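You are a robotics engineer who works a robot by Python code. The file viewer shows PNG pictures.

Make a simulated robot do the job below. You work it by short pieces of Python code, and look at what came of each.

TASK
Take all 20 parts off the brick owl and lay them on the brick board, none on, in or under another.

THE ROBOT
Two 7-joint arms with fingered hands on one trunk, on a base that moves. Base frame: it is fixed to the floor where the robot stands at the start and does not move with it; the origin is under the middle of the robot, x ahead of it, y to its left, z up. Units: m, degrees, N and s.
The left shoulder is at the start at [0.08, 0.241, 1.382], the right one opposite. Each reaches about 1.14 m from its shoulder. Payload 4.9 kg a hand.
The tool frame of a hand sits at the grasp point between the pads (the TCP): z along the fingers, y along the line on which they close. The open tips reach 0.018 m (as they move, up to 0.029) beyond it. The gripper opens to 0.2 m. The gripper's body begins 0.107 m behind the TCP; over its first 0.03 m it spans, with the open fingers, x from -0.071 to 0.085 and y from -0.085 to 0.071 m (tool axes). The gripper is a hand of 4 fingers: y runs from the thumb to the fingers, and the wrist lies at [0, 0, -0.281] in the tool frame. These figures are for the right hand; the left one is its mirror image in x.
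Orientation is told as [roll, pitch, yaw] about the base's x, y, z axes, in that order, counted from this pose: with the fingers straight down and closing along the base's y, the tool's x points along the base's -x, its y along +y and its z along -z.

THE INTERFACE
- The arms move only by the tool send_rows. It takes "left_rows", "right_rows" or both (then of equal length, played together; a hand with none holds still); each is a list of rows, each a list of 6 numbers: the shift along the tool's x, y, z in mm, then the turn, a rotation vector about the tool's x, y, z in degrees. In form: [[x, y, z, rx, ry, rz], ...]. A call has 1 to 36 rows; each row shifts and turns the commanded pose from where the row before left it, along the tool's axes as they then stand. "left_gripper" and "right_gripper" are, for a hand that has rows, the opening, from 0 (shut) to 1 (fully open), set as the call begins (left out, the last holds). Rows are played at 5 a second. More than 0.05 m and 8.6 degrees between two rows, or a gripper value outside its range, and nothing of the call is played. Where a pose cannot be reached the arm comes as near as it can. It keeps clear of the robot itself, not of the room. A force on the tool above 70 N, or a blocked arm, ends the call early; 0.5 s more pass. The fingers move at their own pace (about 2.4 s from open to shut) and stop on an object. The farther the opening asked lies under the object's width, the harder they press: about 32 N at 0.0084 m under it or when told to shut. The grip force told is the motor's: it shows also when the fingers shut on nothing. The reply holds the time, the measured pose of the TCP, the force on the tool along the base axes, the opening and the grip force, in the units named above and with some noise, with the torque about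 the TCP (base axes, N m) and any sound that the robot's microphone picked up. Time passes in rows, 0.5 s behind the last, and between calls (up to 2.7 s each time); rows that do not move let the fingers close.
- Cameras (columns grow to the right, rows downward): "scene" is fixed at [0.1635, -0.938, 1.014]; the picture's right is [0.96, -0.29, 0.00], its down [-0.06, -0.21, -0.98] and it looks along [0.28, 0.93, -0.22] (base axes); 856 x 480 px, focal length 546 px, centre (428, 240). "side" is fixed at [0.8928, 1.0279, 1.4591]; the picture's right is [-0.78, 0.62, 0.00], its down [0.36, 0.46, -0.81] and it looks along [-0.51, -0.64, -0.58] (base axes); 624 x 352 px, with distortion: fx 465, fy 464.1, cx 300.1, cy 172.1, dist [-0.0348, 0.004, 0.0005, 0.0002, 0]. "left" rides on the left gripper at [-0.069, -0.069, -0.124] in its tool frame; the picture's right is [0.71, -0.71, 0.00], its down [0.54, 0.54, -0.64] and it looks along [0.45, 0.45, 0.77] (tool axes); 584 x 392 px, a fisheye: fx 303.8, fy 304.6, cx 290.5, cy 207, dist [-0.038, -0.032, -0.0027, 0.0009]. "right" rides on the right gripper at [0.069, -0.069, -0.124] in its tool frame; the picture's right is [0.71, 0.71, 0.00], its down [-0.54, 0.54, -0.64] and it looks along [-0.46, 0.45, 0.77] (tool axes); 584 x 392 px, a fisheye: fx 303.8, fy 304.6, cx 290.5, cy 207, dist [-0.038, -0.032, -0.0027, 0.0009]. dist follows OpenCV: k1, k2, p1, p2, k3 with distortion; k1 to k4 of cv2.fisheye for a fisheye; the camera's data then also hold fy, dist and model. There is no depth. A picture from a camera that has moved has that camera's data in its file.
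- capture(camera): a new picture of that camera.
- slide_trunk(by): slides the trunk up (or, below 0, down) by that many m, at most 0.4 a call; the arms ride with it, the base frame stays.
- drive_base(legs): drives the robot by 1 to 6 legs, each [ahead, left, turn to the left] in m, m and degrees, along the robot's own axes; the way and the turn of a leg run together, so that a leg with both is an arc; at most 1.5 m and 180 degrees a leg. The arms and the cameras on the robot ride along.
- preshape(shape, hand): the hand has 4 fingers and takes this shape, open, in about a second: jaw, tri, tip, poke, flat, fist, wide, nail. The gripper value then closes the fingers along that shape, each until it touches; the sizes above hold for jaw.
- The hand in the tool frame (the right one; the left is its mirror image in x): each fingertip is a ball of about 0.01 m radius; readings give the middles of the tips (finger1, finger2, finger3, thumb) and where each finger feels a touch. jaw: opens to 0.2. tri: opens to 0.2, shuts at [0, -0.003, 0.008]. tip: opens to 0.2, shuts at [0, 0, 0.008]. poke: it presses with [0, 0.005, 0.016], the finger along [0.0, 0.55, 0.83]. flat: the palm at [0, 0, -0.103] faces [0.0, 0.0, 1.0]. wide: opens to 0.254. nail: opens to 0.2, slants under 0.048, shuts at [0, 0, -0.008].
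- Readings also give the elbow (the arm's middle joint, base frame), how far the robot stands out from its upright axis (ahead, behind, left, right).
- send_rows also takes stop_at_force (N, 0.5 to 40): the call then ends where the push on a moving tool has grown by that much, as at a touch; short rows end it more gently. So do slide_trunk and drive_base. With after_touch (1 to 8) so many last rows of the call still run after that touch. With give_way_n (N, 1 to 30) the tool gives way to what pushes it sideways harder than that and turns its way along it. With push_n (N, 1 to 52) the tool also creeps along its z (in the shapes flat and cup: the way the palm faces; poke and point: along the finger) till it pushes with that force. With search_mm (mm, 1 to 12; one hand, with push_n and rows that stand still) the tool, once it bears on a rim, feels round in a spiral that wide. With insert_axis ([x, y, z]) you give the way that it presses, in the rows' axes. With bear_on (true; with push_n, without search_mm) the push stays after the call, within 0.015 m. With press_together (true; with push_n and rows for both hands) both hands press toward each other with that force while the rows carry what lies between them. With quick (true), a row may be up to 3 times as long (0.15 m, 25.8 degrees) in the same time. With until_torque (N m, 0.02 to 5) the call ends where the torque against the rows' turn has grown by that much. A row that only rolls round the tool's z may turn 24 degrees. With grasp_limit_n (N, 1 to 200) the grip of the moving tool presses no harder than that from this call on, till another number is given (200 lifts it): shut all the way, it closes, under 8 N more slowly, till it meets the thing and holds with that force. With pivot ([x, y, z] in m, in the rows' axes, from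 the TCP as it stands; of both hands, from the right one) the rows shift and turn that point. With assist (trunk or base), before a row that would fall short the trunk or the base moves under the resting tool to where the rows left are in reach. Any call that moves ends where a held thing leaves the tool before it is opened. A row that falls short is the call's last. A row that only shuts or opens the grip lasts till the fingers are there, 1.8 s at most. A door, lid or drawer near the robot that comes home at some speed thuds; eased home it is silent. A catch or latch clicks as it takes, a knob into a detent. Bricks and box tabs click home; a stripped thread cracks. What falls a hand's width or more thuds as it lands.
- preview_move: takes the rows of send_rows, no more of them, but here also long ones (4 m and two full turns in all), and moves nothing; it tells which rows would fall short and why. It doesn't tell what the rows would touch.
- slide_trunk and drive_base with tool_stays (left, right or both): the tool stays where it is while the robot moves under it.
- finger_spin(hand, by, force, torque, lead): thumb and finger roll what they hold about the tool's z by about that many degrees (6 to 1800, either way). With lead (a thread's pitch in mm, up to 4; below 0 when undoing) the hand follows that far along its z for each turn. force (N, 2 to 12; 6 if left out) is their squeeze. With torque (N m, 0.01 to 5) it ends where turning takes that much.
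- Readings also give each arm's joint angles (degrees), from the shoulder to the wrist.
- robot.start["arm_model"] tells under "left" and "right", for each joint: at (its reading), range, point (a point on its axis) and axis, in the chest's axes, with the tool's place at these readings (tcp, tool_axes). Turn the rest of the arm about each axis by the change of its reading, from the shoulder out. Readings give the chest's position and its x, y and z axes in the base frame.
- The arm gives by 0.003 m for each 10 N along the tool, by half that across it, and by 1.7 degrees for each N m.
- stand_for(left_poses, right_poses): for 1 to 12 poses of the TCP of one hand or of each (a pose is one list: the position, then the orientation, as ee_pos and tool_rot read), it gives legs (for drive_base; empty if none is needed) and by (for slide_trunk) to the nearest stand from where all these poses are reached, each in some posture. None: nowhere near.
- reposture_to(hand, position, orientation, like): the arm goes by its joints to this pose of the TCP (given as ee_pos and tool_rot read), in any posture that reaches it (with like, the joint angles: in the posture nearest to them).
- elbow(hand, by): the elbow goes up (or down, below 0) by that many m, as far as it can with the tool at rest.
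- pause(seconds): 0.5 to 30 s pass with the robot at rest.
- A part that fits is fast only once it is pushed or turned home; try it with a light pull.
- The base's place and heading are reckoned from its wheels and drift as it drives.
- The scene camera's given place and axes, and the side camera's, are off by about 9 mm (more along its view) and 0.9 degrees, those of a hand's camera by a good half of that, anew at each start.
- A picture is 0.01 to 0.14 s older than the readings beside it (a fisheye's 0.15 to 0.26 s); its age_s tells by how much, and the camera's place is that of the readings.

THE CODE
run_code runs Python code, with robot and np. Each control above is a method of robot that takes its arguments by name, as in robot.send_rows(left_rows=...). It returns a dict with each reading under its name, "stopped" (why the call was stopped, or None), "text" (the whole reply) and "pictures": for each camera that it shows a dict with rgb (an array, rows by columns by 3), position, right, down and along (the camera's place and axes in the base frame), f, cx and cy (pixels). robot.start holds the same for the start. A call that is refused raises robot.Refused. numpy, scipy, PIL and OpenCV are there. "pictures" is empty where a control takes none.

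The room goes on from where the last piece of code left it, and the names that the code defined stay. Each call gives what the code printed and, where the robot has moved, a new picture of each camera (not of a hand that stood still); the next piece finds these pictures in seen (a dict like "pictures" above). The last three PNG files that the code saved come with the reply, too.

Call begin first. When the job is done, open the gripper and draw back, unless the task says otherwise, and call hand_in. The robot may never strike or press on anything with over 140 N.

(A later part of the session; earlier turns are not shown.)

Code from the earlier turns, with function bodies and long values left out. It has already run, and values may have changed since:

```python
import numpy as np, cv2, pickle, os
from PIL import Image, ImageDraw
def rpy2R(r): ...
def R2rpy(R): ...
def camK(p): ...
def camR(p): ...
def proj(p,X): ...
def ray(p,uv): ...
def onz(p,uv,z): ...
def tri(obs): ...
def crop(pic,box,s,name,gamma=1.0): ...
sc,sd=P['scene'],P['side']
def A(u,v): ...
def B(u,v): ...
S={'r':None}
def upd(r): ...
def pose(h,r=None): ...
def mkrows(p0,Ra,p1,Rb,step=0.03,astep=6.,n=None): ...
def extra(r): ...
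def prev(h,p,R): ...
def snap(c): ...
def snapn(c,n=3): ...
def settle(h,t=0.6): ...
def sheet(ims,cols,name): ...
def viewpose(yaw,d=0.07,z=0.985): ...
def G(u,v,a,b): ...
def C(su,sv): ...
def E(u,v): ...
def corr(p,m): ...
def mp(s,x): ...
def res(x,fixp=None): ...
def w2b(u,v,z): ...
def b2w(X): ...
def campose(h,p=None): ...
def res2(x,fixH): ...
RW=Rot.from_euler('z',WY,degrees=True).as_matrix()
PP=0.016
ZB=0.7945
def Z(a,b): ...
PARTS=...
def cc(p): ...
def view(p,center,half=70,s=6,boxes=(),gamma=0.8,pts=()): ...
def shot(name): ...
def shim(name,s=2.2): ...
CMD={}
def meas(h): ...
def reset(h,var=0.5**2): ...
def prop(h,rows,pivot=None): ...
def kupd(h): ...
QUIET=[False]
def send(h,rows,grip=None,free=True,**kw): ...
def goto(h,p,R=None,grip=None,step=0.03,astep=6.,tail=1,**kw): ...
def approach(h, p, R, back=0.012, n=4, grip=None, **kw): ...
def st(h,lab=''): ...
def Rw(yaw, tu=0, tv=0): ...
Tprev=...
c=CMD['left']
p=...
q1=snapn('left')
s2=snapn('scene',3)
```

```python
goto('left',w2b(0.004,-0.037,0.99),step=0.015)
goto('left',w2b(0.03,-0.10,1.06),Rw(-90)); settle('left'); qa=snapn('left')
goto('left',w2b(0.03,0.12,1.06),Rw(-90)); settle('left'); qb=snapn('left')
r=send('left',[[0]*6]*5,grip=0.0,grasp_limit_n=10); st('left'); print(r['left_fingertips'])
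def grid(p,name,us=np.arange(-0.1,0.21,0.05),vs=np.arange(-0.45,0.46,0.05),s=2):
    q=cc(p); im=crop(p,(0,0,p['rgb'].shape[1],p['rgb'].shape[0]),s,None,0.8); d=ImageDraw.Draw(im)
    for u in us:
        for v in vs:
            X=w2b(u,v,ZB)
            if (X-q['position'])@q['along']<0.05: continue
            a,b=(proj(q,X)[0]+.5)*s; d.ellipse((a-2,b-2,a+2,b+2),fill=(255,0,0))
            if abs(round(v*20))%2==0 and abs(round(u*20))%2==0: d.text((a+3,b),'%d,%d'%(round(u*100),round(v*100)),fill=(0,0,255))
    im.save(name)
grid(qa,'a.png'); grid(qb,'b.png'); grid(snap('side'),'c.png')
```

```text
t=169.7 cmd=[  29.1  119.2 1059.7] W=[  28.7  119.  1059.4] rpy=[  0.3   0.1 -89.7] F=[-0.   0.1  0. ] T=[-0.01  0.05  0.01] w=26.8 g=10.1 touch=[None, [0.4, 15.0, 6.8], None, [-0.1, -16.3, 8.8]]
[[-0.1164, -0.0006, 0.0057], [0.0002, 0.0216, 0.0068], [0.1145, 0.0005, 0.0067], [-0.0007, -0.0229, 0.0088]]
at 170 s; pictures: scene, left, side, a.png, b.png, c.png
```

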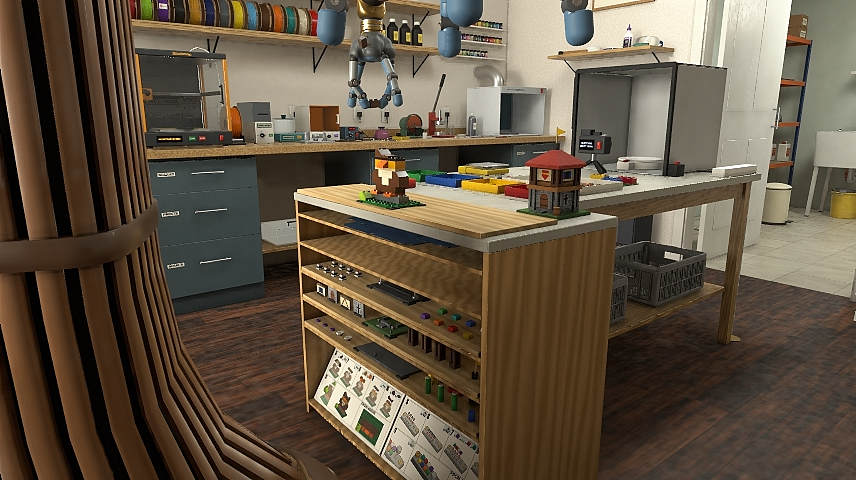

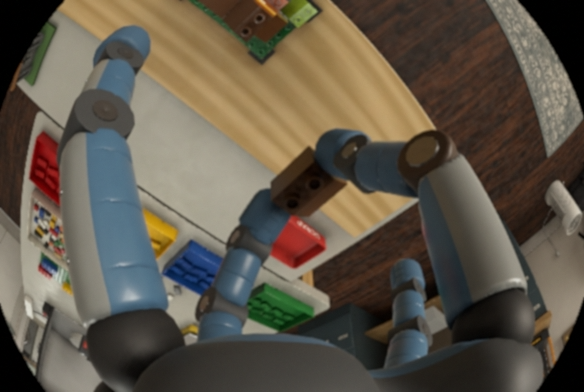

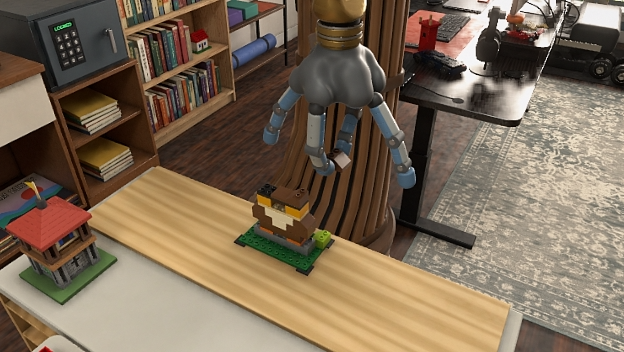

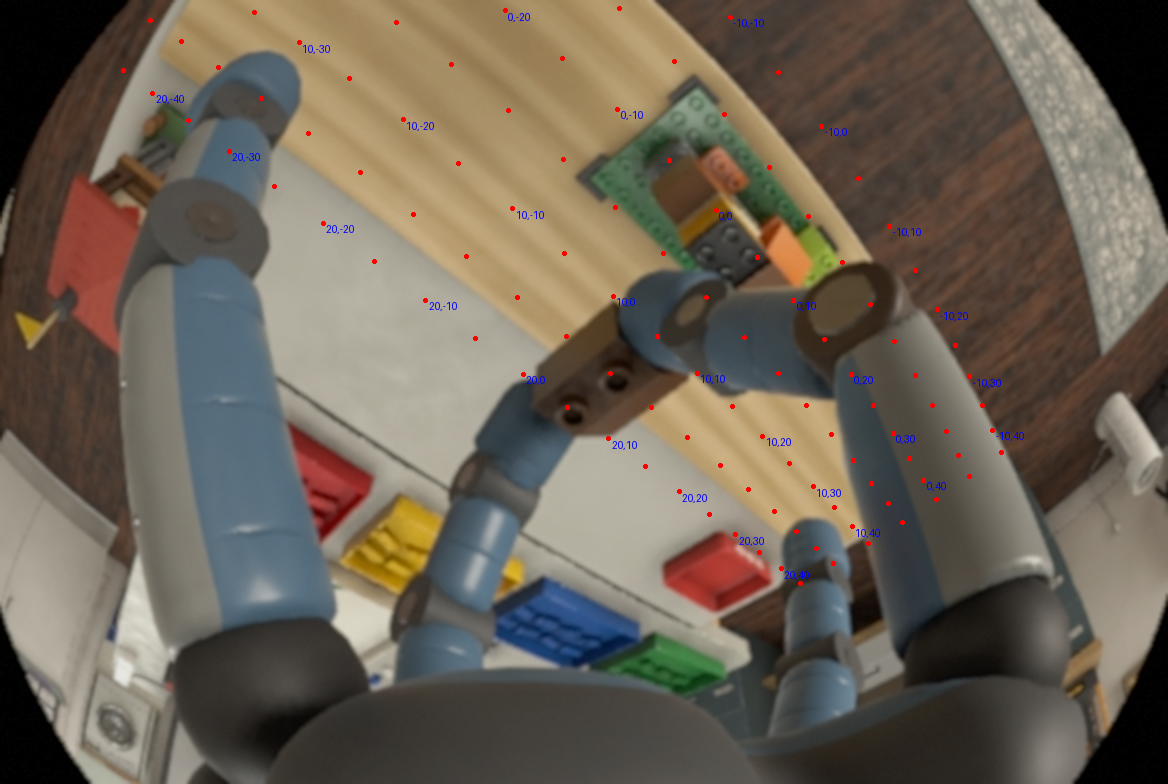

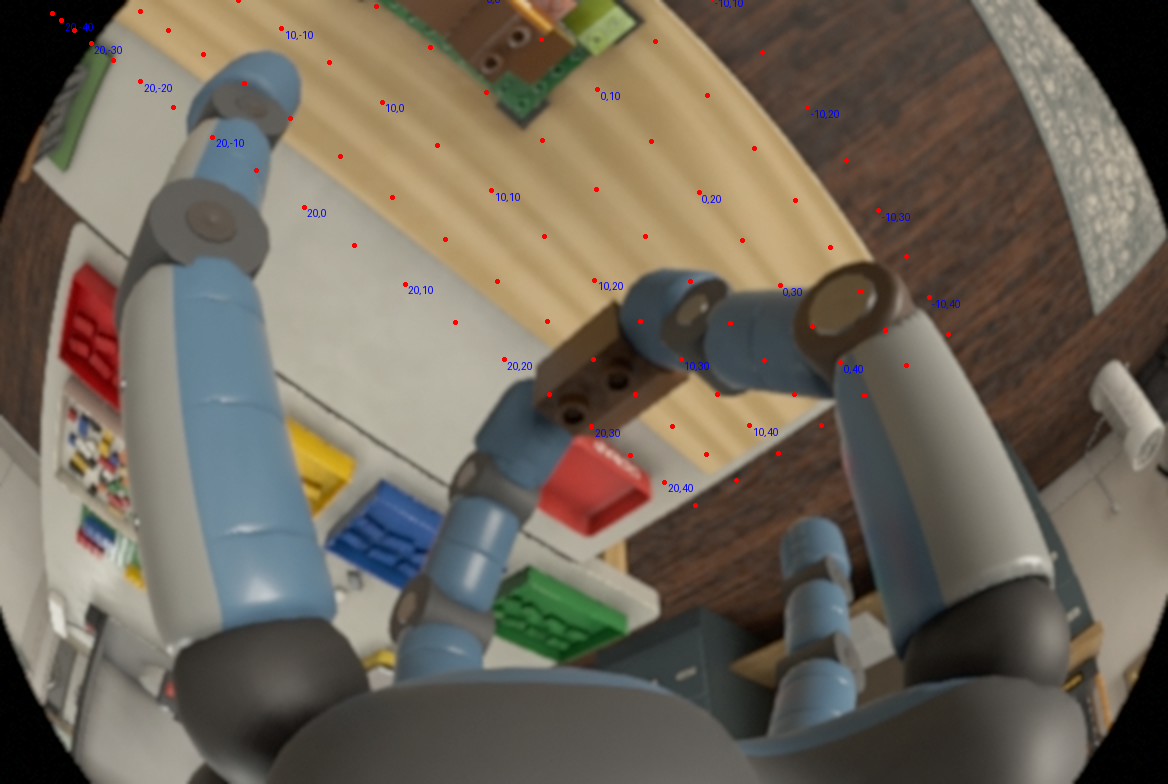

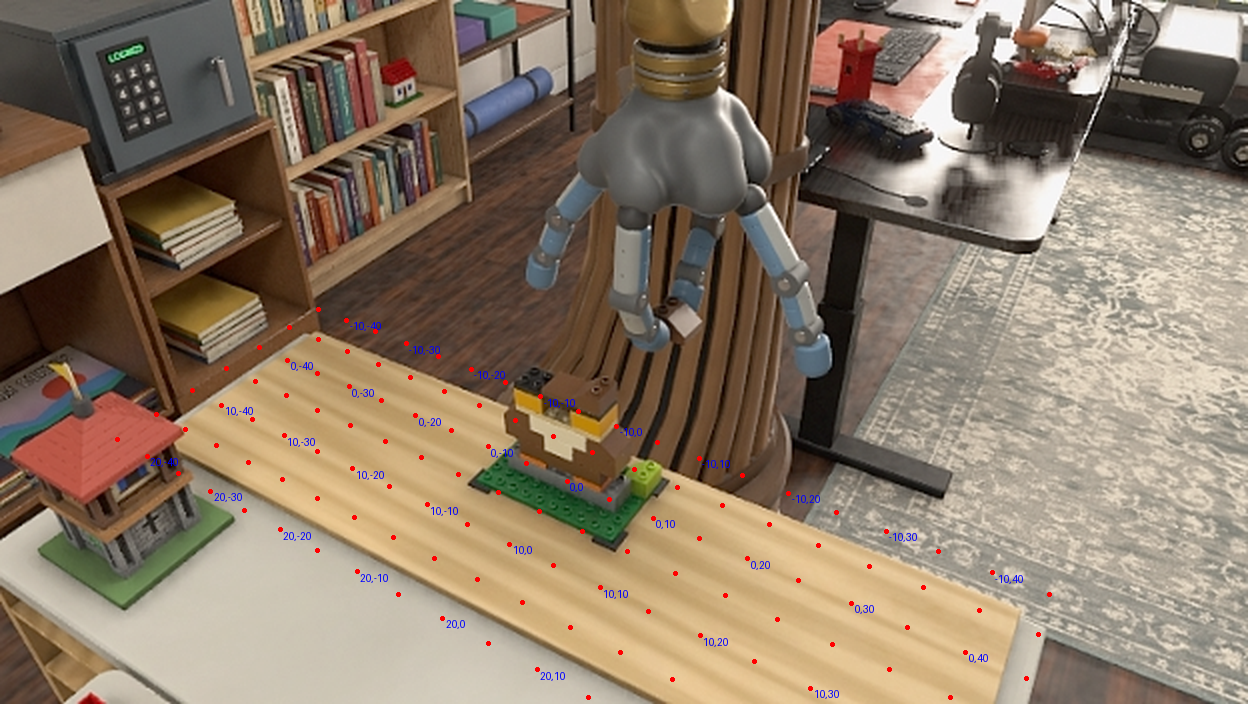

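```python
print(b2w(onz(cc(qb),[(356,236)],ZB)),b2w(onz(cc(qa),[(81,26),(346,9),(400,70)],ZB)))
print(b2w(onz(cc(qb),[(365,15),(415,100),(150,75),(260,168)],ZB)))
print(b2w(onz(sd,[(152.5,167.5),(510,305),(85,210)],ZB)))
print('tower base',b2w(onz(sd,[(117,259.5),(62.5,304),(19,275.5)],0.79)))
print('roof',b2w(tri([(sd,(91.5,216)),(sc,(525,164))])[0]),'flag',b2w(tri([(sd,(30,181)),(sc,(558,128))])[0]))
print('tray',b2w(onz(cc(qb),[(295,267),(325,246),(270,248),(296,218)],0.82)))
lib5=r'''
def chain(pts,rad,ds=0.008):
    o=[]
    for a,b in zip(pts[:-1],pts[1:]):
        a,b=np.array(a,float),np.array(b,float); n=max(1,int(np.ceil(np.linalg.norm(b-a)/ds)))
        o+=[np.r_[a+(b-a)*t/n,rad] for t in range(n+1)]
    return o
def fing(r):  # radial plane points in m for a pinch finger whose tip middle is at radius r
    j3=np.interp(r,[.01,.026,.058,.11],[.028,.043,.0714,.108]); j2=np.interp(r,[.01,.026,.058,.11],[.055,.0666,.087,.097])
    return [(.059,-.107),(j2,np.interp(r,[.026,.058,.11],[-.044,-.05,-.055])),(j3,np.interp(r,[.026,.058,.11],[-.010,-.012,-.018])),(r,.008)]
SPO=[(.059,-.107),(.102,-.060),(.130,-.031),(.146,-.013)]; SPS=[(.059,-.107),(.095,-.054),(.111,-.018),(.116,.006)]; SPM=[(.059,-.107),(.099,-.057),(.121,-.024),(.132,-.001)]
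def handpts(h,w,spare='both',tips=True):
    o=[]; f=fing(w/2+.01)
    for s in (1,-1):
        c=chain([(0,s*a,b) for a,b in f],.0115)
        o+=c if tips else c[:-3]
        for sp in {'both':(SPO,SPS,SPM),'open':(SPO,),'sq':(SPS,)}[spare]: o+=chain([(s*a,0,b) for a,b in sp],.012)
    for a in range(8): o.append([.042*np.cos(a*np.pi/4),.042*np.sin(a*np.pi/4),-.128,.028])
    o+=[[0,0,-.15,.045]]+chain([(0,0,-.18),(0,0,-.28)],.036,.02)
    sx=-1 if h=='left' else 1
    o+=[[sx*.076,-.076,-.134,.024],[sx*.05,-.05,-.14,.015],[sx*.06,-.06,-.165,.012]]
    return np.array(o)
def boxdist(Pw,box):  # Pw: N x 4 in the work frame; box: (u,v,yaw,hu,hv,z0,z1)
    u,v,a,hu,hv,z0,z1=box; c,s=np.cos(np.radians(a)),np.sin(np.radians(a))
    x=(Pw[:,0]-u)*c+(Pw[:,1]-v)*s; y=-(Pw[:,0]-u)*s+(Pw[:,1]-v)*c
    d=np.c_[np.abs(x)-hu,np.abs(y)-hv,np.abs(Pw[:,2]-(z0+z1)/2)-(z1-z0)/2]
    return (np.linalg.norm(np.maximum(d,0),axis=1)+np.minimum(d.max(1),0)-Pw[:,3]).min()
def worldpts(hp,pw,R): return np.c_[np.asarray(pw)+hp[:,:3]@(RW.T@R).T,hp[:,3]]
def pbox(n):
    u0,u1,v0,v1,z0,z1=PARTS[n]; return ((u0+u1)/2*PP,(v0+v1)/2*PP,0,(u1-u0)/2*PP,(v1-v0)/2*PP,z0,z1)
def corners(b):
    u,v,a,hu,hv=b[:5]; c,s=np.cos(np.radians(a)),np.sin(np.radians(a))
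    return np.array([[u+c*x-s*y,v+s*x+c*y] for x,y in((hu,hv),(-hu,hv),(-hu,-hv),(hu,-hv))])
def outline(b):
    c=corners(b); o=np.vstack([c[i]+(c[(i+1)%4]-c[i])*t for i in range(4) for t in np.linspace(0,1,8,endpoint=False)])
    return np.c_[o,np.full(len(o),ZB+.003),np.zeros(len(o))]
'''
open('lib5.py','w').write(lib5); exec(lib5)
```

```text
[[0.1599 0.4242 0.7945]] [[ 0.1665 -0.4124  0.7945]
 [-0.08   -0.1141  0.7945]
 [-0.0806 -0.0009  0.7945]]
[[-0.093   0.1256  0.7945]
 [-0.0719  0.2684  0.7945]
 [ 0.1652 -0.0275  0.7945]
 [ 0.1746  0.1951  0.7945]]
[[-0.0477 -0.4185  0.7945]
 [-0.0687  0.4317  0.7945]
 [ 0.1486 -0.4265  0.7945]]
tower base [[ 0.2118 -0.2518  0.79  ]
 [ 0.3379 -0.25    0.79  ]
 [ 0.3394 -0.3796  0.79  ]]
roof [ 0.2186 -0.2644  0.9012] flag [ 0.2718 -0.3184  0.9913]
tray [[0.283  0.3838 0.82  ]
 [0.2027 0.379  0.82  ]
 [0.2763 0.3118 0.82  ]
 [0.192  0.2922 0.82  ]]
at 170 s; pictures: none, as the robot has not moved
```

```python
import time
ORDER=['earR','earL','tile','dark','yelR','yelL','beak','tan','wingR','wingL','cr4','br3R','br3L','cr2','br6','footR','footL','greyR','greyL','lime']
def dims(n):
    u0,u1,v0,v1,z0,z1=PARTS[n]; return max(u1-u0,v1-v0)*PP,z1-z0
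TOWER=(0.275,-0.315,0,0.072,0.072,0.79,1.0); TRAY=(0.238,0.335,0,0.055,0.057,0.79,0.83)
OWLB=(0,0,0,0.055,0.087,0.79,0.94)
HP=handpts('left',0.046); HPl=HP[HP[:,2]>-0.05]
def partbox(n,u,v,yaw):
    L,ht=dims(n); return (u,v,yaw,L/2,0.016,ZB,ZB+ht+0.004)
def hand_at(u,v,yaw,hp): 
    return np.c_[np.array([u,v,ZB+0.018])+hp[:,:3]@rpy2R([0,0,yaw]).T,hp[:,3]]
KEEP=[(0,0,0,0.04,0.228,0.79,0.9),(0.04,0,0,0.15,0.10,0.79,0.9)]
class Sl:
    def __init__(s,n,x):
        s.x=np.array(x); s.b=partbox(n,*x); s.o=outline(s.b); s.h=hand_at(*x,HPl); c=corners(s.b)
        e=min(c[:,0].min()+0.068,0.160-c[:,0].max(),c[:,1].min()+0.418,0.422-c[:,1].max())
        hf=hand_at(*x,HP)
        s.c=max(0,0.016-e)**2*3+sum(max(0,m-boxdist(hf,b))**2 for b,m in((TOWER,0.03),(TRAY,0.025),(OWLB,0.015)))
        s.c+=sum(max(0,0.004-boxdist(s.o,k))**2 for k in KEEP)+max(0,abs(x[2]+45)-90)**2*1e-6
def pair(a,b): # a placed before b
    if np.hypot(*(a.x[:2]-b.x[:2]))>0.23: return 0.
    return max(0,0.011-boxdist(b.h,a.b))**2+max(0,0.02-min(boxdist(a.o,b.b),boxdist(b.o,a.b)))**2
rng=np.random.default_rng(1)
def rnd(): return [rng.uniform(-0.04,0.13),rng.choice([-1,1])*rng.uniform(0.12,0.39),rng.uniform(-135,45)]
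def cost_i(i,s,L): return s.c+sum(pair(L[j],s) if j<i else pair(s,L[j]) for j in range(len(L)) if j!=i)
L=[Sl(n,rnd()) for n in ORDER]; t0=time.time(); it=0; TT=50
while time.time()-t0<TT:
    f=(time.time()-t0)/TT; T=2e-4*(0.002)**f; i=rng.integers(20); it+=1
    xx=rnd() if rng.random()<0.25 else L[i].x+rng.normal(size=3)*np.array([0.01,0.012,12])*rng.choice([0.3,1,2])
    s=Sl(ORDER[i],xx)
    c0=cost_i(i,L[i],L)
    if s.c>c0+5*T: continue
    d=cost_i(i,s,L)-c0
    if d<0 or rng.random()<np.exp(-d/T): L[i]=s
print(it,[round(np.sqrt(cost_i(i,L[i],L))*1000,1) for i in range(20)])
def drawplan(L,name):
    im=Image.new('RGB',(1400,520),'white'); d=ImageDraw.Draw(im); T=lambda p:(700-p[1]*1500,370-p[0]*1500)
    d.polygon([T(p) for p in((-.068,-.418),(.16,-.418),(.16,.422),(-.068,.422))],outline='black'); d.polygon([T(p) for p in corners(OWLB)],outline='green')
    for n,s in zip(ORDER,L):
        d.polygon([T(p) for p in corners(s.b)],outline='red'); d.text(T(s.x[:2]+[.005,.012]),n,fill='black')
    im.save(name)
drawplan(L,'a.png')
```

```text
5739 [np.float64(0.3), np.float64(2.3), np.float64(5.5), np.float64(25.7), np.float64(0.2), np.float64(1.9), np.float64(0.2), np.float64(6.7), np.float64(0.8), np.float64(3.3), np.float64(23.7), np.float64(3.4), np.float64(2.4), np.float64(3.3), np.float64(23.7), np.float64(25.9), np.float64(7.6), np.float64(11.8), np.float64(0.1), np.float64(11.8)]
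at 170 s; pictures: a.png
```

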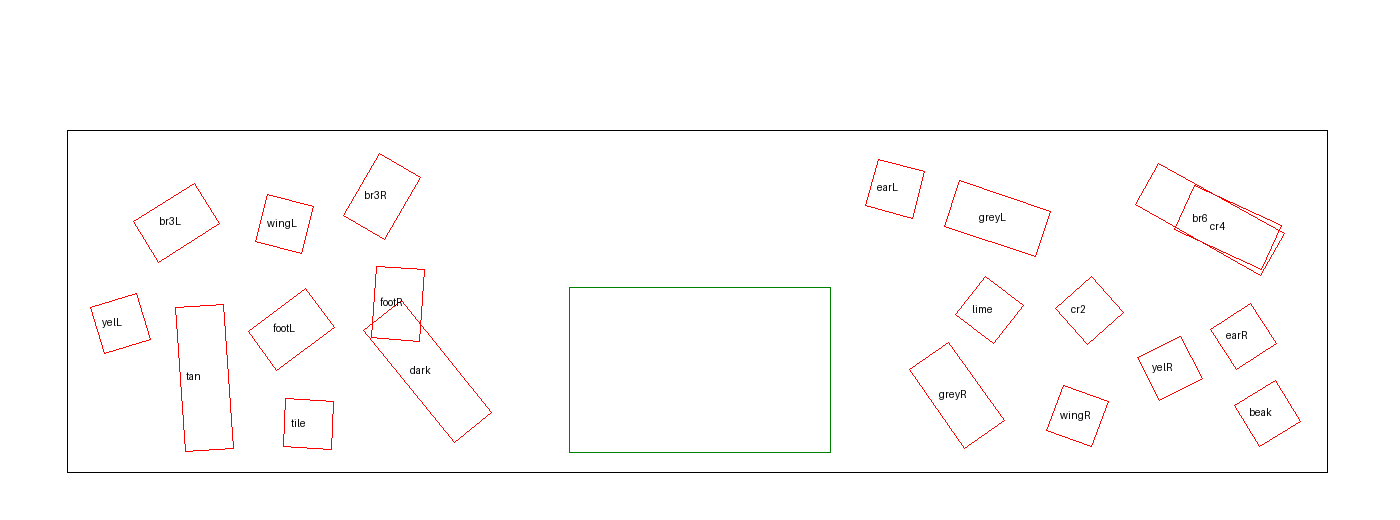

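```python
HP=handpts('left',0.044); HPl=HP[HP[:,2]>-0.022][::2]; HPf=HP[::2]
print(len(HPl),len(HPf))
def bd_many(Pw,Bx): # Pw (M,N,4), Bx (M,7) broadcastable -> (M,)
    a=np.radians(Bx[:,2])[:,None]; c,s=np.cos(a),np.sin(a); dx=Pw[...,0]-Bx[:,0,None]; dy=Pw[...,1]-Bx[:,1,None]
    x=np.abs(dx*c+dy*s)-Bx[:,3,None]; y=np.abs(-dx*s+dy*c)-Bx[:,4,None]; z=Pw[...,2]-Bx[:,6,None]
    d=np.sqrt(np.maximum(x,0)**2+np.maximum(y,0)**2+np.maximum(z,0)**2)+np.minimum(np.maximum(np.maximum(x,y),z),0)-Pw[...,3]
    return d.min(1)
def mk(n,x,late):
    b=np.array(partbox(n,*x)); a=np.radians(x[2]); c,s=np.cos(a),np.sin(a); M=np.array([[c,-s],[s,c]])
    t=np.array([(1,1),(-1,1),(-1,-1),(1,-1),(0,1),(0,-1),(1,0),(-1,0),(.5,1),(-.5,1),(.5,-1),(-.5,-1)])*b[3:5]
    o=np.c_[x[:2]+t@M.T,np.full(12,ZB-0.05),np.zeros(12)]
    def hp(Hh): return np.c_[x[:2]+(Hh[:,:2]*[-1,1])@M.T,ZB+0.018-Hh[:,2],Hh[:,3]]
    e=min(o[:,0].min()+0.068,0.160-o[:,0].max(),o[:,1].min()+0.418,0.422-o[:,1].max())
    ow=list(OWLB); 
    if late: ow[6]=0.825
    d=bd_many(hp(HPf)[None],np.array([TOWER,TRAY,ow]))
    c0=3*max(0,0.016-e)**2+np.sum(np.maximum(0,np.array([0.03,0.022,0.012])-d)**2)+max(0,abs(x[2]+45)-90)**2*1e-6
    c0+=np.sum(np.maximum(0,0.004-bd_many(o[None],np.array(KEEP if not late else [(0,0,0,0.075,0.11,0.79,0.9)]+([(0,0.06,0,0.055,0.17,0.79,0.9)] if n!='lime' else []))))**2)
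    return b,o,hp(HPl),c0
def anneal(order,fixed,TT,seed,init=None,T0=1.5e-4):
    rng=np.random.default_rng(seed); names=[n for n,_ in fixed]+list(order); nf=len(fixed); N=len(names)
    def rnd(): return np.array([rng.uniform(-0.04,0.13),rng.uniform(-0.39,0.39),rng.uniform(-135,45)])
    X=[np.array(x,float) for _,x in fixed]+[(np.array(init[n]) if init and n in init else rnd()) for n in order]
    late=[n in('greyR','greyL','lime') for n in names]
    D=[mk(n,x,l) for n,x,l in zip(names,X,late)]; Bx=np.array([d[0] for d in D]); O=np.array([d[1] for d in D]); Hh=np.array([d[2] for d in D]); C0=np.array([d[3] for d in D])
    idx=np.arange(N)
    def ci(i,b,o,h,c0):
        dh=np.where(idx<i,bd_many(h[None],Bx),bd_many(Hh,b[None])); do=np.minimum(bd_many(o[None],Bx),bd_many(O,b[None]))
        c=np.maximum(0,0.010-dh)**2+2*np.maximum(0,0.018-do)**2; c[i]=0; return c0+c.sum()
    t0=time.time()
    while time.time()-t0<TT:
        T=T0*(1e-7/T0)**((time.time()-t0)/TT); i=rng.integers(nf,N); c0=ci(i,Bx[i],O[i],Hh[i],C0[i])
        for k in range(6):
            q=rng.random(); xx=rnd() if q<0.2 else (np.r_[X[i][:2],rng.uniform(-135,45)] if q<0.35 else X[i]+rng.normal(size=3)*np.array([0.008,0.01,10])*rng.choice([0.25,1,2]))
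            d=mk(names[i],xx,late[i])
            if d[3]>c0+5*T: continue
            c1=ci(i,*d)
            if c1<c0 or rng.random()<np.exp((c0-c1)/T): X[i]=xx; Bx[i],O[i],Hh[i],C0[i]=d; c0=c1
    cs=[np.sqrt(ci(i,Bx[i],O[i],Hh[i],C0[i]))*1000 for i in range(nf,N)]
    return dict(zip(names,X)),np.array(cs)
SLOT,cs=anneal(ORDER,[],80,2); print(np.round(cs,1))
def drawplan(SL,name):
    im=Image.new('RGB',(1400,520),'white'); d=ImageDraw.Draw(im); T=lambda p:(700-p[1]*1500,370-p[0]*1500)
    d.polygon([T(p) for p in((-.068,-.418),(.16,-.418),(.16,.422),(-.068,.422))],outline='black'); d.polygon([T(p) for p in corners(OWLB)],outline='green')
    for n,x in SL.items():
        d.polygon([T(p) for p in corners(partbox(n,*x))],outline='red'); d.text(T(x[:2]+[.005,.012]),n,fill='black')
    im.save(name)
drawplan(SLOT,'a.png'); print({k:np.round(v,3).tolist() for k,v in SLOT.items()})
```

```text
20 94
[0.  0.  0.1 0.  0.  0.  0.  0.2 0.2 0.  0.  0.  0.  0.  0.  0.  0.5 4.1 0.  0. ]
{'earR': [-0.032, -0.318, -9.006], 'earL': [0.092, 0.263, -77.294], 'tile': [-0.034, -0.377, -83.322], 'dark': [0.004, 0.256, -16.562], 'yelR': [0.065, 0.163, 17.084], 'yelL': [0.123, 0.218, -75.614], 'beak': [-0.024, -0.263, -122.851], 'tan': [0.126, -0.154, -90.385], 'wingR': [0.122, 0.138, -29.926], 'wingL': [0.025, -0.288, -19.459], 'cr4': [0.109, -0.256, -132.249], 'br3R': [0.11, 0.379, 30.761], 'br3L': [0.035, 0.32, -100.074], 'cr2': [-0.02, 0.358, -18.595], 'br6': [0.09, -0.351, -63.894], 'footR': [0.027, -0.369, 23.157], 'footL': [0.068, -0.192, 0.716], 'greyR': [0.111, -0.041, 42.323], 'greyL': [-0.015, -0.185, 40.382], 'lime': [-0.007, 0.167, -39.541]}
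at 170 s; pictures: a.png
```

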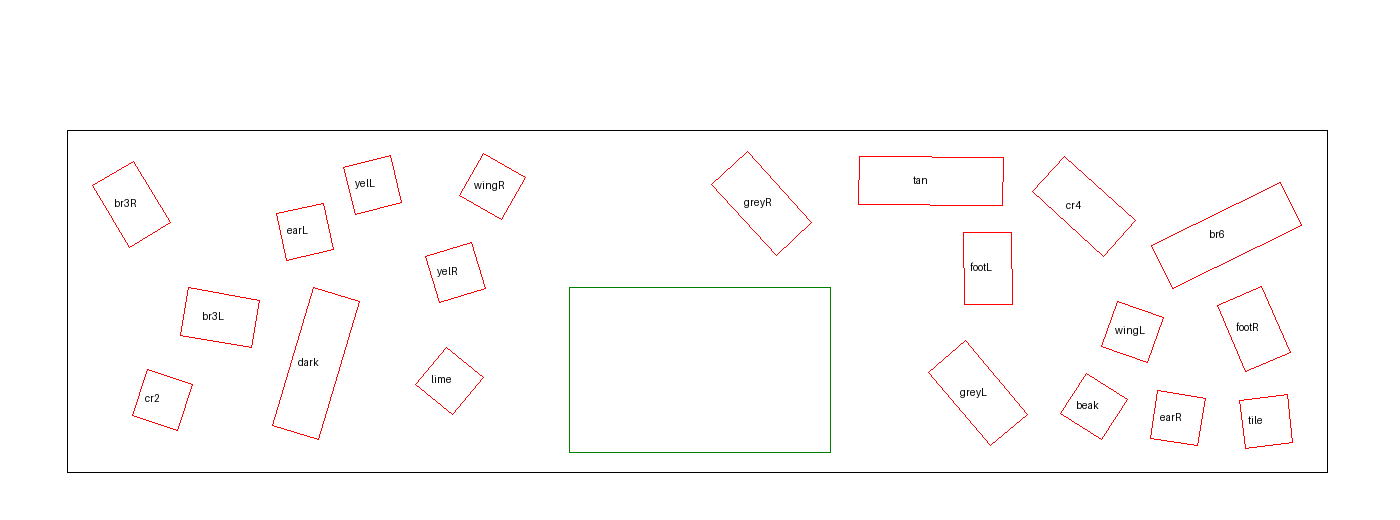

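```python
lib6=r'''
PLACED={}
def safe_z(): return SAFE[0]
SAFE=[0.985]
def travel(h,p,R,grip=None):
    # up, across, with a reach check
    c=CMD[h]; z=max(safe_z(),c['p'][2])
    if c['p'][2]<z-0.002: goto(h,np.r_[c['p'][:2],z],step=0.02,tail=0)
    q=np.r_[p[:2],max(safe_z(),p[2])]
    t=robot.preview_move(**{h+'_rows':mkrows(c['p'],c['R'],q,R,0.05,8.)+mkrows(q,R,p,R,0.3)})['text']
    if not t.startswith('every row'): print(t); raise RuntimeError('reach')
    return goto(h,q,R,grip=grip,step=0.035,astep=7)
def place(n,off=(0,0),hgrip=0.009,wopen=0.044,h='left',slot=None,force=1.8):
    # off: the part's middle in tool x,y; hgrip: tip middle over the part's bottom
    u,v,yaw=slot if slot is not None else SLOT[n]; R=Rw(yaw)
    zt=ZB+max(hgrip,0.0105)+0.008
    p=w2b(u,v,zt)-R@np.array([off[0],off[1],0])
    travel(h,p,R)
    goto(h,p+[0,0,0.04],R,step=0.02)
    r=goto(h,p+[0,0,0.007],R,step=0.008,stop_at_force=3)
    if r['stopped']: st(h,'early touch'); return False
    QUIET[0]=True
    r=send(h,[[0,0,1,0,0,0]]*12,stop_at_force=force); QUIET[0]=False; st(h,'down '+str(bool(r['stopped'])))
    if not r['stopped']: return False
    r=send(h,[[0]*6]*3,grip=wopen/0.2,free=False); st(h,'open')
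    goto(h,CMD[h]['p']+[0,0,0.03],step=0.008,tail=0)
    goto(h,CMD[h]['p']+[0,0,0.05],step=0.02); settle(h,0.5)
    PLACED[n]=np.array([u,v,yaw]); q=snapn(h,2); b=partbox(n,u,v,yaw)
    im=view(q,w2b(u,v,ZB),100,4); x0,y0,s=im.info['o']; d=ImageDraw.Draw(im); cs=corners(b)
    d.line([((a+.5-x0)*s,(bb+.5-y0)*s) for a,bb in proj(cc(q),[w2b(*cs[i%4],ZB) for i in range(5)])],fill=(0,255,255))
    S['pim']=im
    return True
'''
open('lib6.py','w').write(lib6); exec(lib6)
print(place('earR',off=(0.005,0.0))); S['pim'].save('a.png')
```

```text
down True t=180.0 cmd=[ -26.7 -319.3  811.9] W=[ -26.7 -319.3  811.9] rpy=[ 0.3 -0.1 -8.9] F=[-0.4 -0.   0.5] T=[-0.04  0.01  0.  ] w=26.8 g=10.1 touch=[None, [-0.3, 16.7, 8.0], None, [0.1, -15.1, 9.1]]
open t=181.9 cmd=[ -26.7 -319.3  811.9] W=[ -26.7 -319.2  811.6] rpy=[ 0.4 -0.2 -8.9] F=[-0.1  0.2  0.8] T=[-0.03 -0.02 -0.01] w=42.2 g=0.0 touch=[None, None, None, [0.9, -31.7, 18.2]]
True
at 185 s; pictures: scene, left, side, a.png
```

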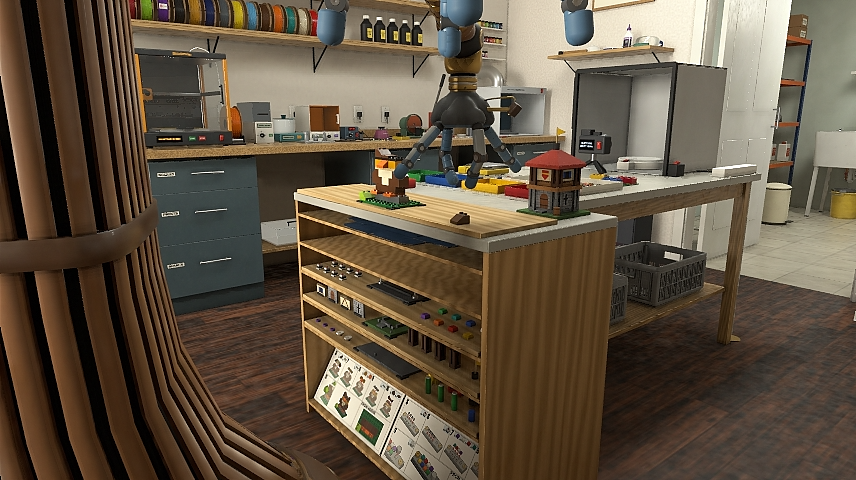

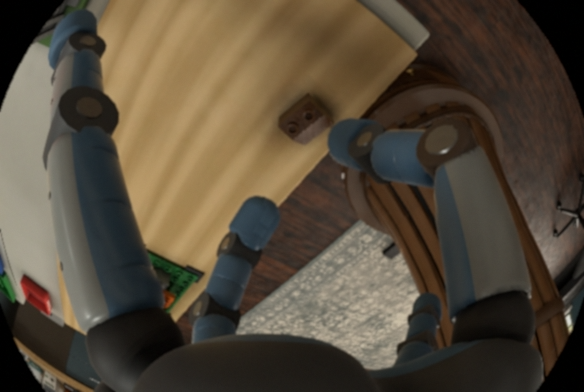

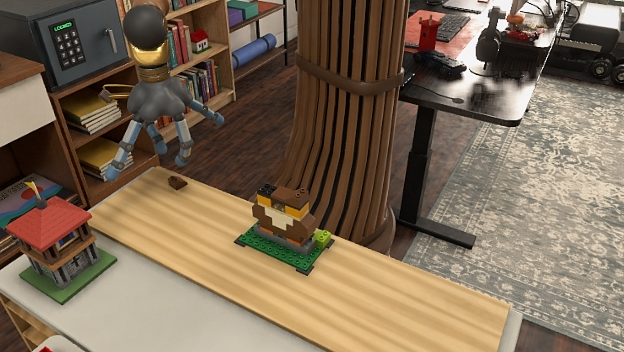

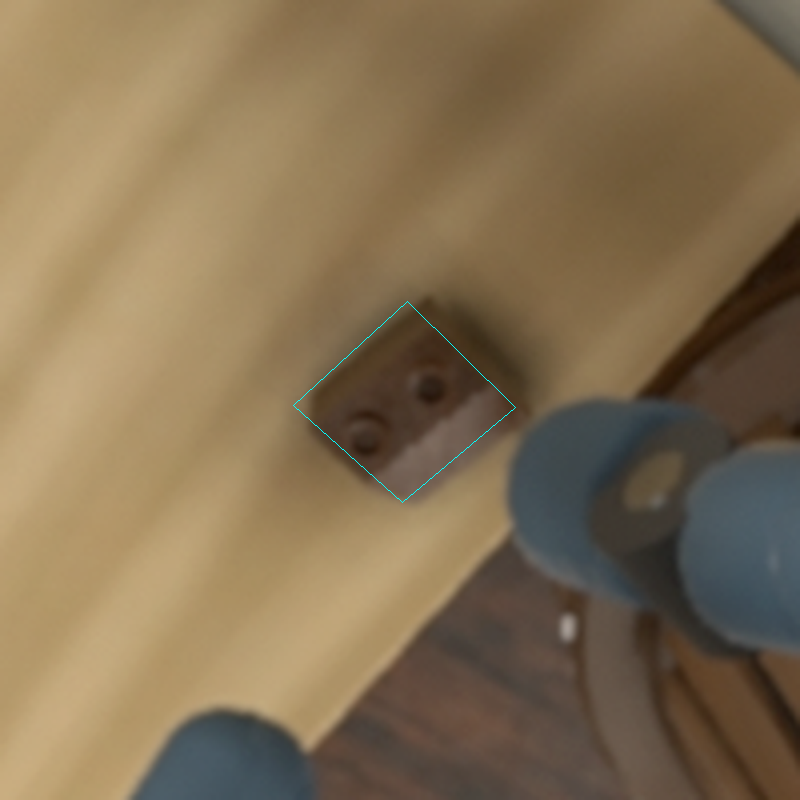

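```python
lib7=r'''
def FT(h):
    r=S['r']; return np.array(r.get(h+'_mean force',r[h+'_contact_force']))@RW, np.array(r[h+'_wrist_torque'])@RW
def heard(r): return [l for l in r['text'].split('\n') if l.startswith('heard')]
def wrow(h,d=(0,0,0),rv=(0,0,0)):
    # shift (mm) and turn (deg) given in the work frame -> one row
    M=CMD[h]['R'].T@RW; return list(M@np.array(d,float))+list(M@np.array(rv,float))
def grasp(u,v,ztip,yaw=-90,wopen=0.05,h='left',limit=200,R=None,close=True):
    R=Rw(yaw) if R is None else R; p=w2b(u,v,ztip)-R[:,2]*0.008
    travel(h,p,R,grip=wopen/0.2)
    goto(h,p-R[:,2]*0.04,R,step=0.02)
    r=approach(h,p,R,back=0.028,n=4,stop_at_force=3)
    if r['stopped']: st(h,'touched on the way'); return False
    st(h,'at')
    if close:
        send(h,[[0]*6]*3,grip=0.0,grasp_limit_n=limit,free=False); st(h,'shut')
    return True
def press(Fp,h='left'):
    for i in range(10):
        F,T=FT(h)
        if F[2]>Fp-1: break
        send(h,[wrow(h,(0,0,-min(2.0,(Fp-F[2])*0.45)))]+[[0]*6]*2,free=False)
    st(h,'pressed')
def peel(axis,Fp=11,maxdeg=24,stepdeg=1.5,piv=0.010,Flat=0.,h='left',verbose=True,Tmax=1.2):
    # axis: unit turn axis in the work frame; the top leans towards lean = axis x z
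    ax=np.array(axis,float); lean=np.cross(ax,[0,0,1]); a=0; QUIET[0]=True
    while a<maxdeg:
        F,T=FT(h); M=CMD[h]['R'].T@RW
        pv=M@(lean*piv)+np.array([0,0,0.008])
        dz=np.clip((F[2]-Fp)*0.25,-0.8,0.8); dl=np.clip((F@lean-Flat)*0.10,-0.5,0.5)
        r=send(h,[wrow(h,lean*dl+[0,0,dz],ax*stepdeg)]+[[0]*6]*2,free=False,pivot=[float(x) for x in pv]); a+=stepdeg
        F,T=FT(h)
        if verbose or heard(r):
            t=r.get(h+'_touch') or [None]*4
            print(f"  a={a:.1f} F={np.round(F,1)} T={-T@ax:.2f} w={r[h+'_grip_width']*1000:.1f} W={np.round(b2w(meas(h)[0])*1000,1)} t2={None if t[1] is None else np.round(np.array(t[1])*1000,1)} th={None if t[3] is None else np.round(np.array(t[3])*1000,1)}",heard(r),r['stopped'] or '')
        if heard(r) or r['stopped'] or -T@ax>Tmax: break
    QUIET[0]=False
    return bool(heard(r)),a
def liftoff(axis,more=4.,up=0.016,h='left',piv=0.010):
    ax=np.array(axis,float); lean=np.cross(ax,[0,0,1]); M=CMD[h]['R'].T@RW; pv=M@(lean*piv)+np.array([0,0,0.008])
    if more: send(h,[wrow(h,(0,0,0.6),ax*more/3)]*3+[[0]*6]*2,free=False,pivot=[float(x) for x in pv])
    o=[]
    for i in range(int(up/0.002)):
        r=send(h,[wrow(h,(0,0,2))]+[[0]*6]*2,free=False); o.append(round(FT(h)[0][2],1))
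        if o[-1]<-2.5 or r['stopped']: break
    print('  lift Fz',o); st(h,'lifted')
def look(c,name='a.png',h='left',extra=(),boxes=()):
    settle(h,0.5); q=snapn(h,2); s2=snapn('scene',2); s1=snapn('side',2)
    sheet([view(q,w2b(*c),100,3,boxes),crop(s2,(345,135,435,215),7,None),crop(s1,(222,160,342,280),5,None)]+list(extra),3,name)
'''
open('lib7.py','w').write(lib7); exec(lib7)
if grasp(0,0.037,Z(5,3)+0.009):
    press(10); ok,a=peel((0,1,0),Fp=10)
    if ok: liftoff((0,1,0))
look((0,0.02,0.9))
```

```text
at t=194.5 cmd=[ -0.   36.9 931.6] W=[ -0.1  36.4 931.5] rpy=[  0.1  -0.2 -90.1] F=[-0.  -1.2  0.6] T=[-0.02  0.02 -0.01] w=48.1 g=0.0 touch=None
shut t=196.4 cmd=[ -0.   36.9 931.6] W=[  0.2  36.6 930.1] rpy=[  0.2  -0.2 -90. ] F=[-0.2 -0.2  0.2] T=[-0.03 -0.04  0.  ] w=27.2 g=32.0 touch=[None, [0.3, 18.6, 6.9], None, [0.5, -13.3, 6.7]]
pressed t=199.2 cmd=[ -0.   36.9 924.4] W=[ -0.9  36.4 928.9] rpy=[  0.3  -0.1 -90. ] F=[-0.5  1.1 10.1] T=[-0.03  0.03 -0.03] w=27.8 g=32.3 touch=[None, [0.0, 18.2, 6.7], None, [-0.3, -13.5, 7.0]]
  a=1.5 F=[-0.  -0.9  9.9] T=0.10 w=28.0 W=[ -0.2  36.8 929.2] t2=[ 0.4 15.8  7. ] th=[ -0.1 -14.2   6.9] [] 
  a=3.0 F=[-0.6  1.2  7.9] T=0.14 w=28.4 W=[  1.2  37.1 928.5] t2=[-0.4 17.3  6.9] th=[  0.4 -15.2   7.3] [] 
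  a=4.5 F=[0.8 1.3 9.3] T=0.13 w=29.0 W=[  1.9  37.4 928.3] t2=[ 0.2 15.8  5.7] th=[ -0.1 -16.2   7.4] [] 
  a=6.0 F=[1.2 1.6 7.2] T=0.26 w=29.1 W=[  1.3  36.5 928.7] t2=[ 0.1 16.   6.1] th=[ -0.1 -15.3   7.1] [] 
  a=7.5 F=[ 1.7  2.2 10. ] T=0.25 w=29.2 W=[  2.3  36.7 928.4] t2=[ 0.2 16.   5.7] th=[  0.5 -16.2   7.1] [] 
  a=9.0 F=[0.8 1.7 7.7] T=0.30 w=29.4 W=[  3.1  37.4 928.2] t2=[ 0.  15.8  6.1] th=[  0.2 -16.1   7.7] ['heard: pop'] 
  lift Fz [np.float64(3.7), np.float64(3.3), np.float64(1.4), np.float64(-0.0), np.float64(-2.1), np.float64(0.3), np.float64(0.0), np.float64(-0.0)]
lifted t=211.2 cmd=[  2.1  36.9 942.8] W=[  1.8  36.1 941.7] rpy=[-13.   -0.2 -89.9] F=[ 0.2 -0.2 -0. ] T=[0.02 0.03 0.01] w=27.7 g=32.1 touch=[None, [0.5, 17.7, 8.4], None, [0.2, -12.2, 7.1]]
at 212 s; pictures: scene, left, side, a.png
```

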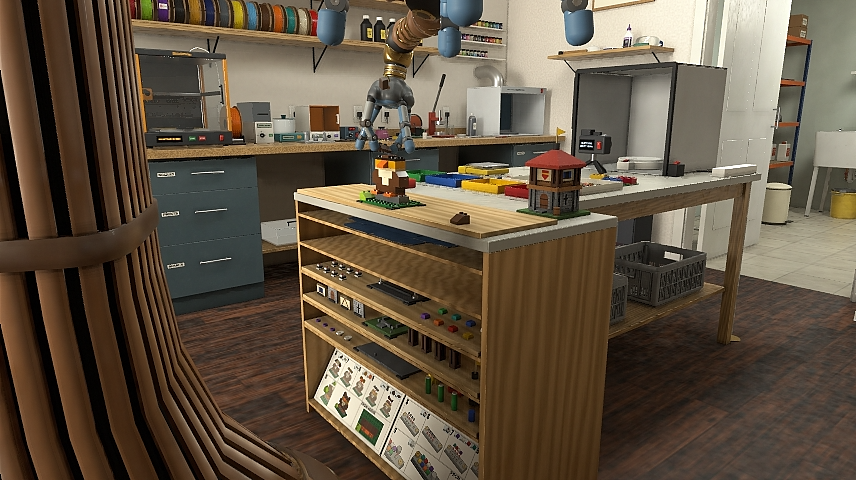

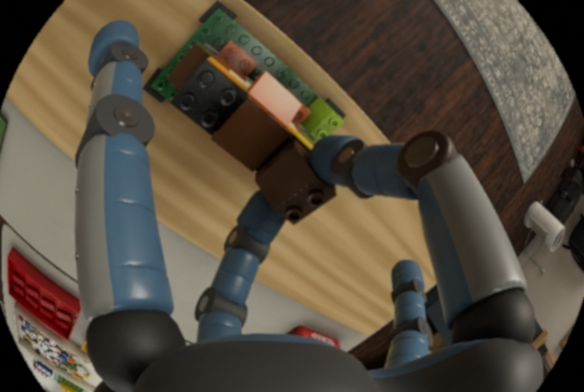

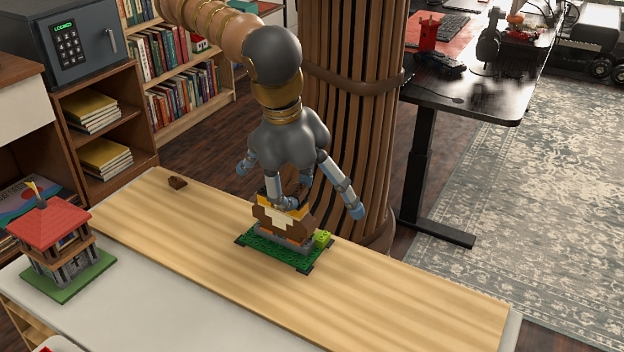

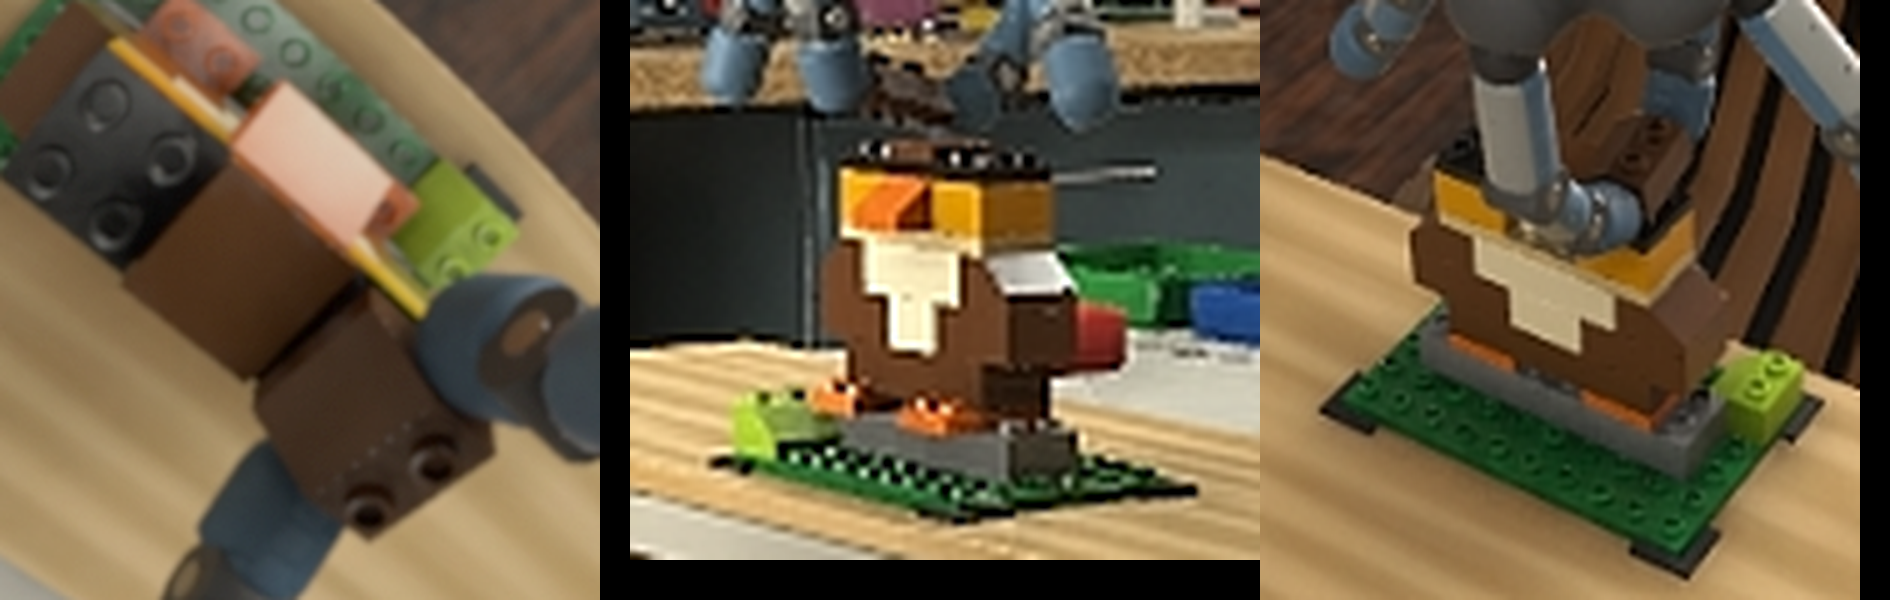

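```python
def tipoff(h='left'):
    f=np.array(S['r'][h+'_fingertips']); return (f[1,1]+f[3,1])/2
def carry(n,offx=0.0,hgrip=0.009,h='left',**kw):
    c=CMD[h]; goto(h,np.r_[c['p'][:2],max(safe_z(),c['p'][2]+0.01)],step=0.015)
    yaw=R2rpy(RW.T@CMD[h]['R'])[2]
    goto(h,CMD[h]['p'],Rw(yaw)); send(h,[[0]*6]*3,grip=0.0,grasp_limit_n=12); st(h,'carry')
    return place(n,off=(offx,tipoff(h)),hgrip=hgrip,h=h,**kw)
print(carry('earL',-0.005)); pim=S['pim']
SAFE[0]=0.975
grasp(0,0,Z(5,4)+0.003,limit=4)
def touchavg(h='left',n=5):
    a=[]
    for i in range(n):
        r=settle(h,0.5); t=r.get(h+'_touch')
        if t and t[1] is not None and t[3] is not None: a.append(t[1]+t[3])
    return np.round(np.mean(a,0)*1000,1) if a else None, np.round(np.array(S['r'][h+'_fingertips'])[[1,3]].ravel()*1000,1)
print(touchavg()); st('left')
look((0,0,0.91),extra=[pim.resize((600,600))])
```

```text
carry t=214.8 cmd=[  2.   36.7 984.7] W=[  1.4  36.9 984.2] rpy=[ -0.3   0.1 -89.9] F=[ 0.2 -0.3 -0.1] T=[-0.   -0.03  0.01] w=27.1 g=12.9 touch=[None, [-0.2, 17.1, 7.3], None, [0.2, -14.9, 8.4]]
down True t=223.8 cmd=[ 88.1 267.7 812. ] W=[ 88.1 267.7 812. ] rpy=[  0.   -0.  -77.7] F=[ 0.1 -0.1  0.2] T=[ 0.02 -0.02 -0.01] w=28.0 g=11.7 touch=[None, [-0.1, 18.4, 8.3], None, [-0.2, -14.1, 8.3]]
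open t=225.7 cmd=[ 88.1 267.7 812. ] W=[ 88.1 267.8 812.1] rpy=[  0.   -0.  -77.7] F=[ 0.1 -0.1  0.1] T=[ 0.01 -0.    0.  ] w=42.7 g=0.0 touch=[None, None, None, [0.0, -32.8, 18.6]]
True
at t=237.7 cmd=[  0.1   0.  932. ] W=[  1.    0.4 932.3] rpy=[ -0.2   0.2 -89.8] F=[ 0.6  0.1 -0.1] T=[-0.02 -0.02 -0.04] w=49.3 g=0.0 touch=None
shut t=239.6 cmd=[  0.1   0.  932. ] W=[  1.4   0.8 934.8] rpy=[  0.    0.3 -89.9] F=[0.5 0.  1.5] T=[-0.   -0.03 -0.01] w=22.8 g=4.3 touch=[None, [0.6, 14.6, 15.4], None, [-0.4, -16.5, 14.3]]
(array([  1.5,  15.4,  15.2,   0.1, -16. ,  14.8]), array([ -0.4,  18.1,   6.9,  -0.3, -17.6,   7.2]))
 t=242.2 cmd=[  0.1   0.  932. ] W=[  1.5   0.9 935.1] rpy=[  0.    0.3 -89.9] F=[ 1.5 -0.4  4.8] T=[ 0.03 -0.09  0.01] w=22.7 g=3.3 touch=[None, [1.0, 15.6, 14.9], None, [-0.7, -15.7, 15.2]]
at 243 s; pictures: scene, left, side, a.png
```

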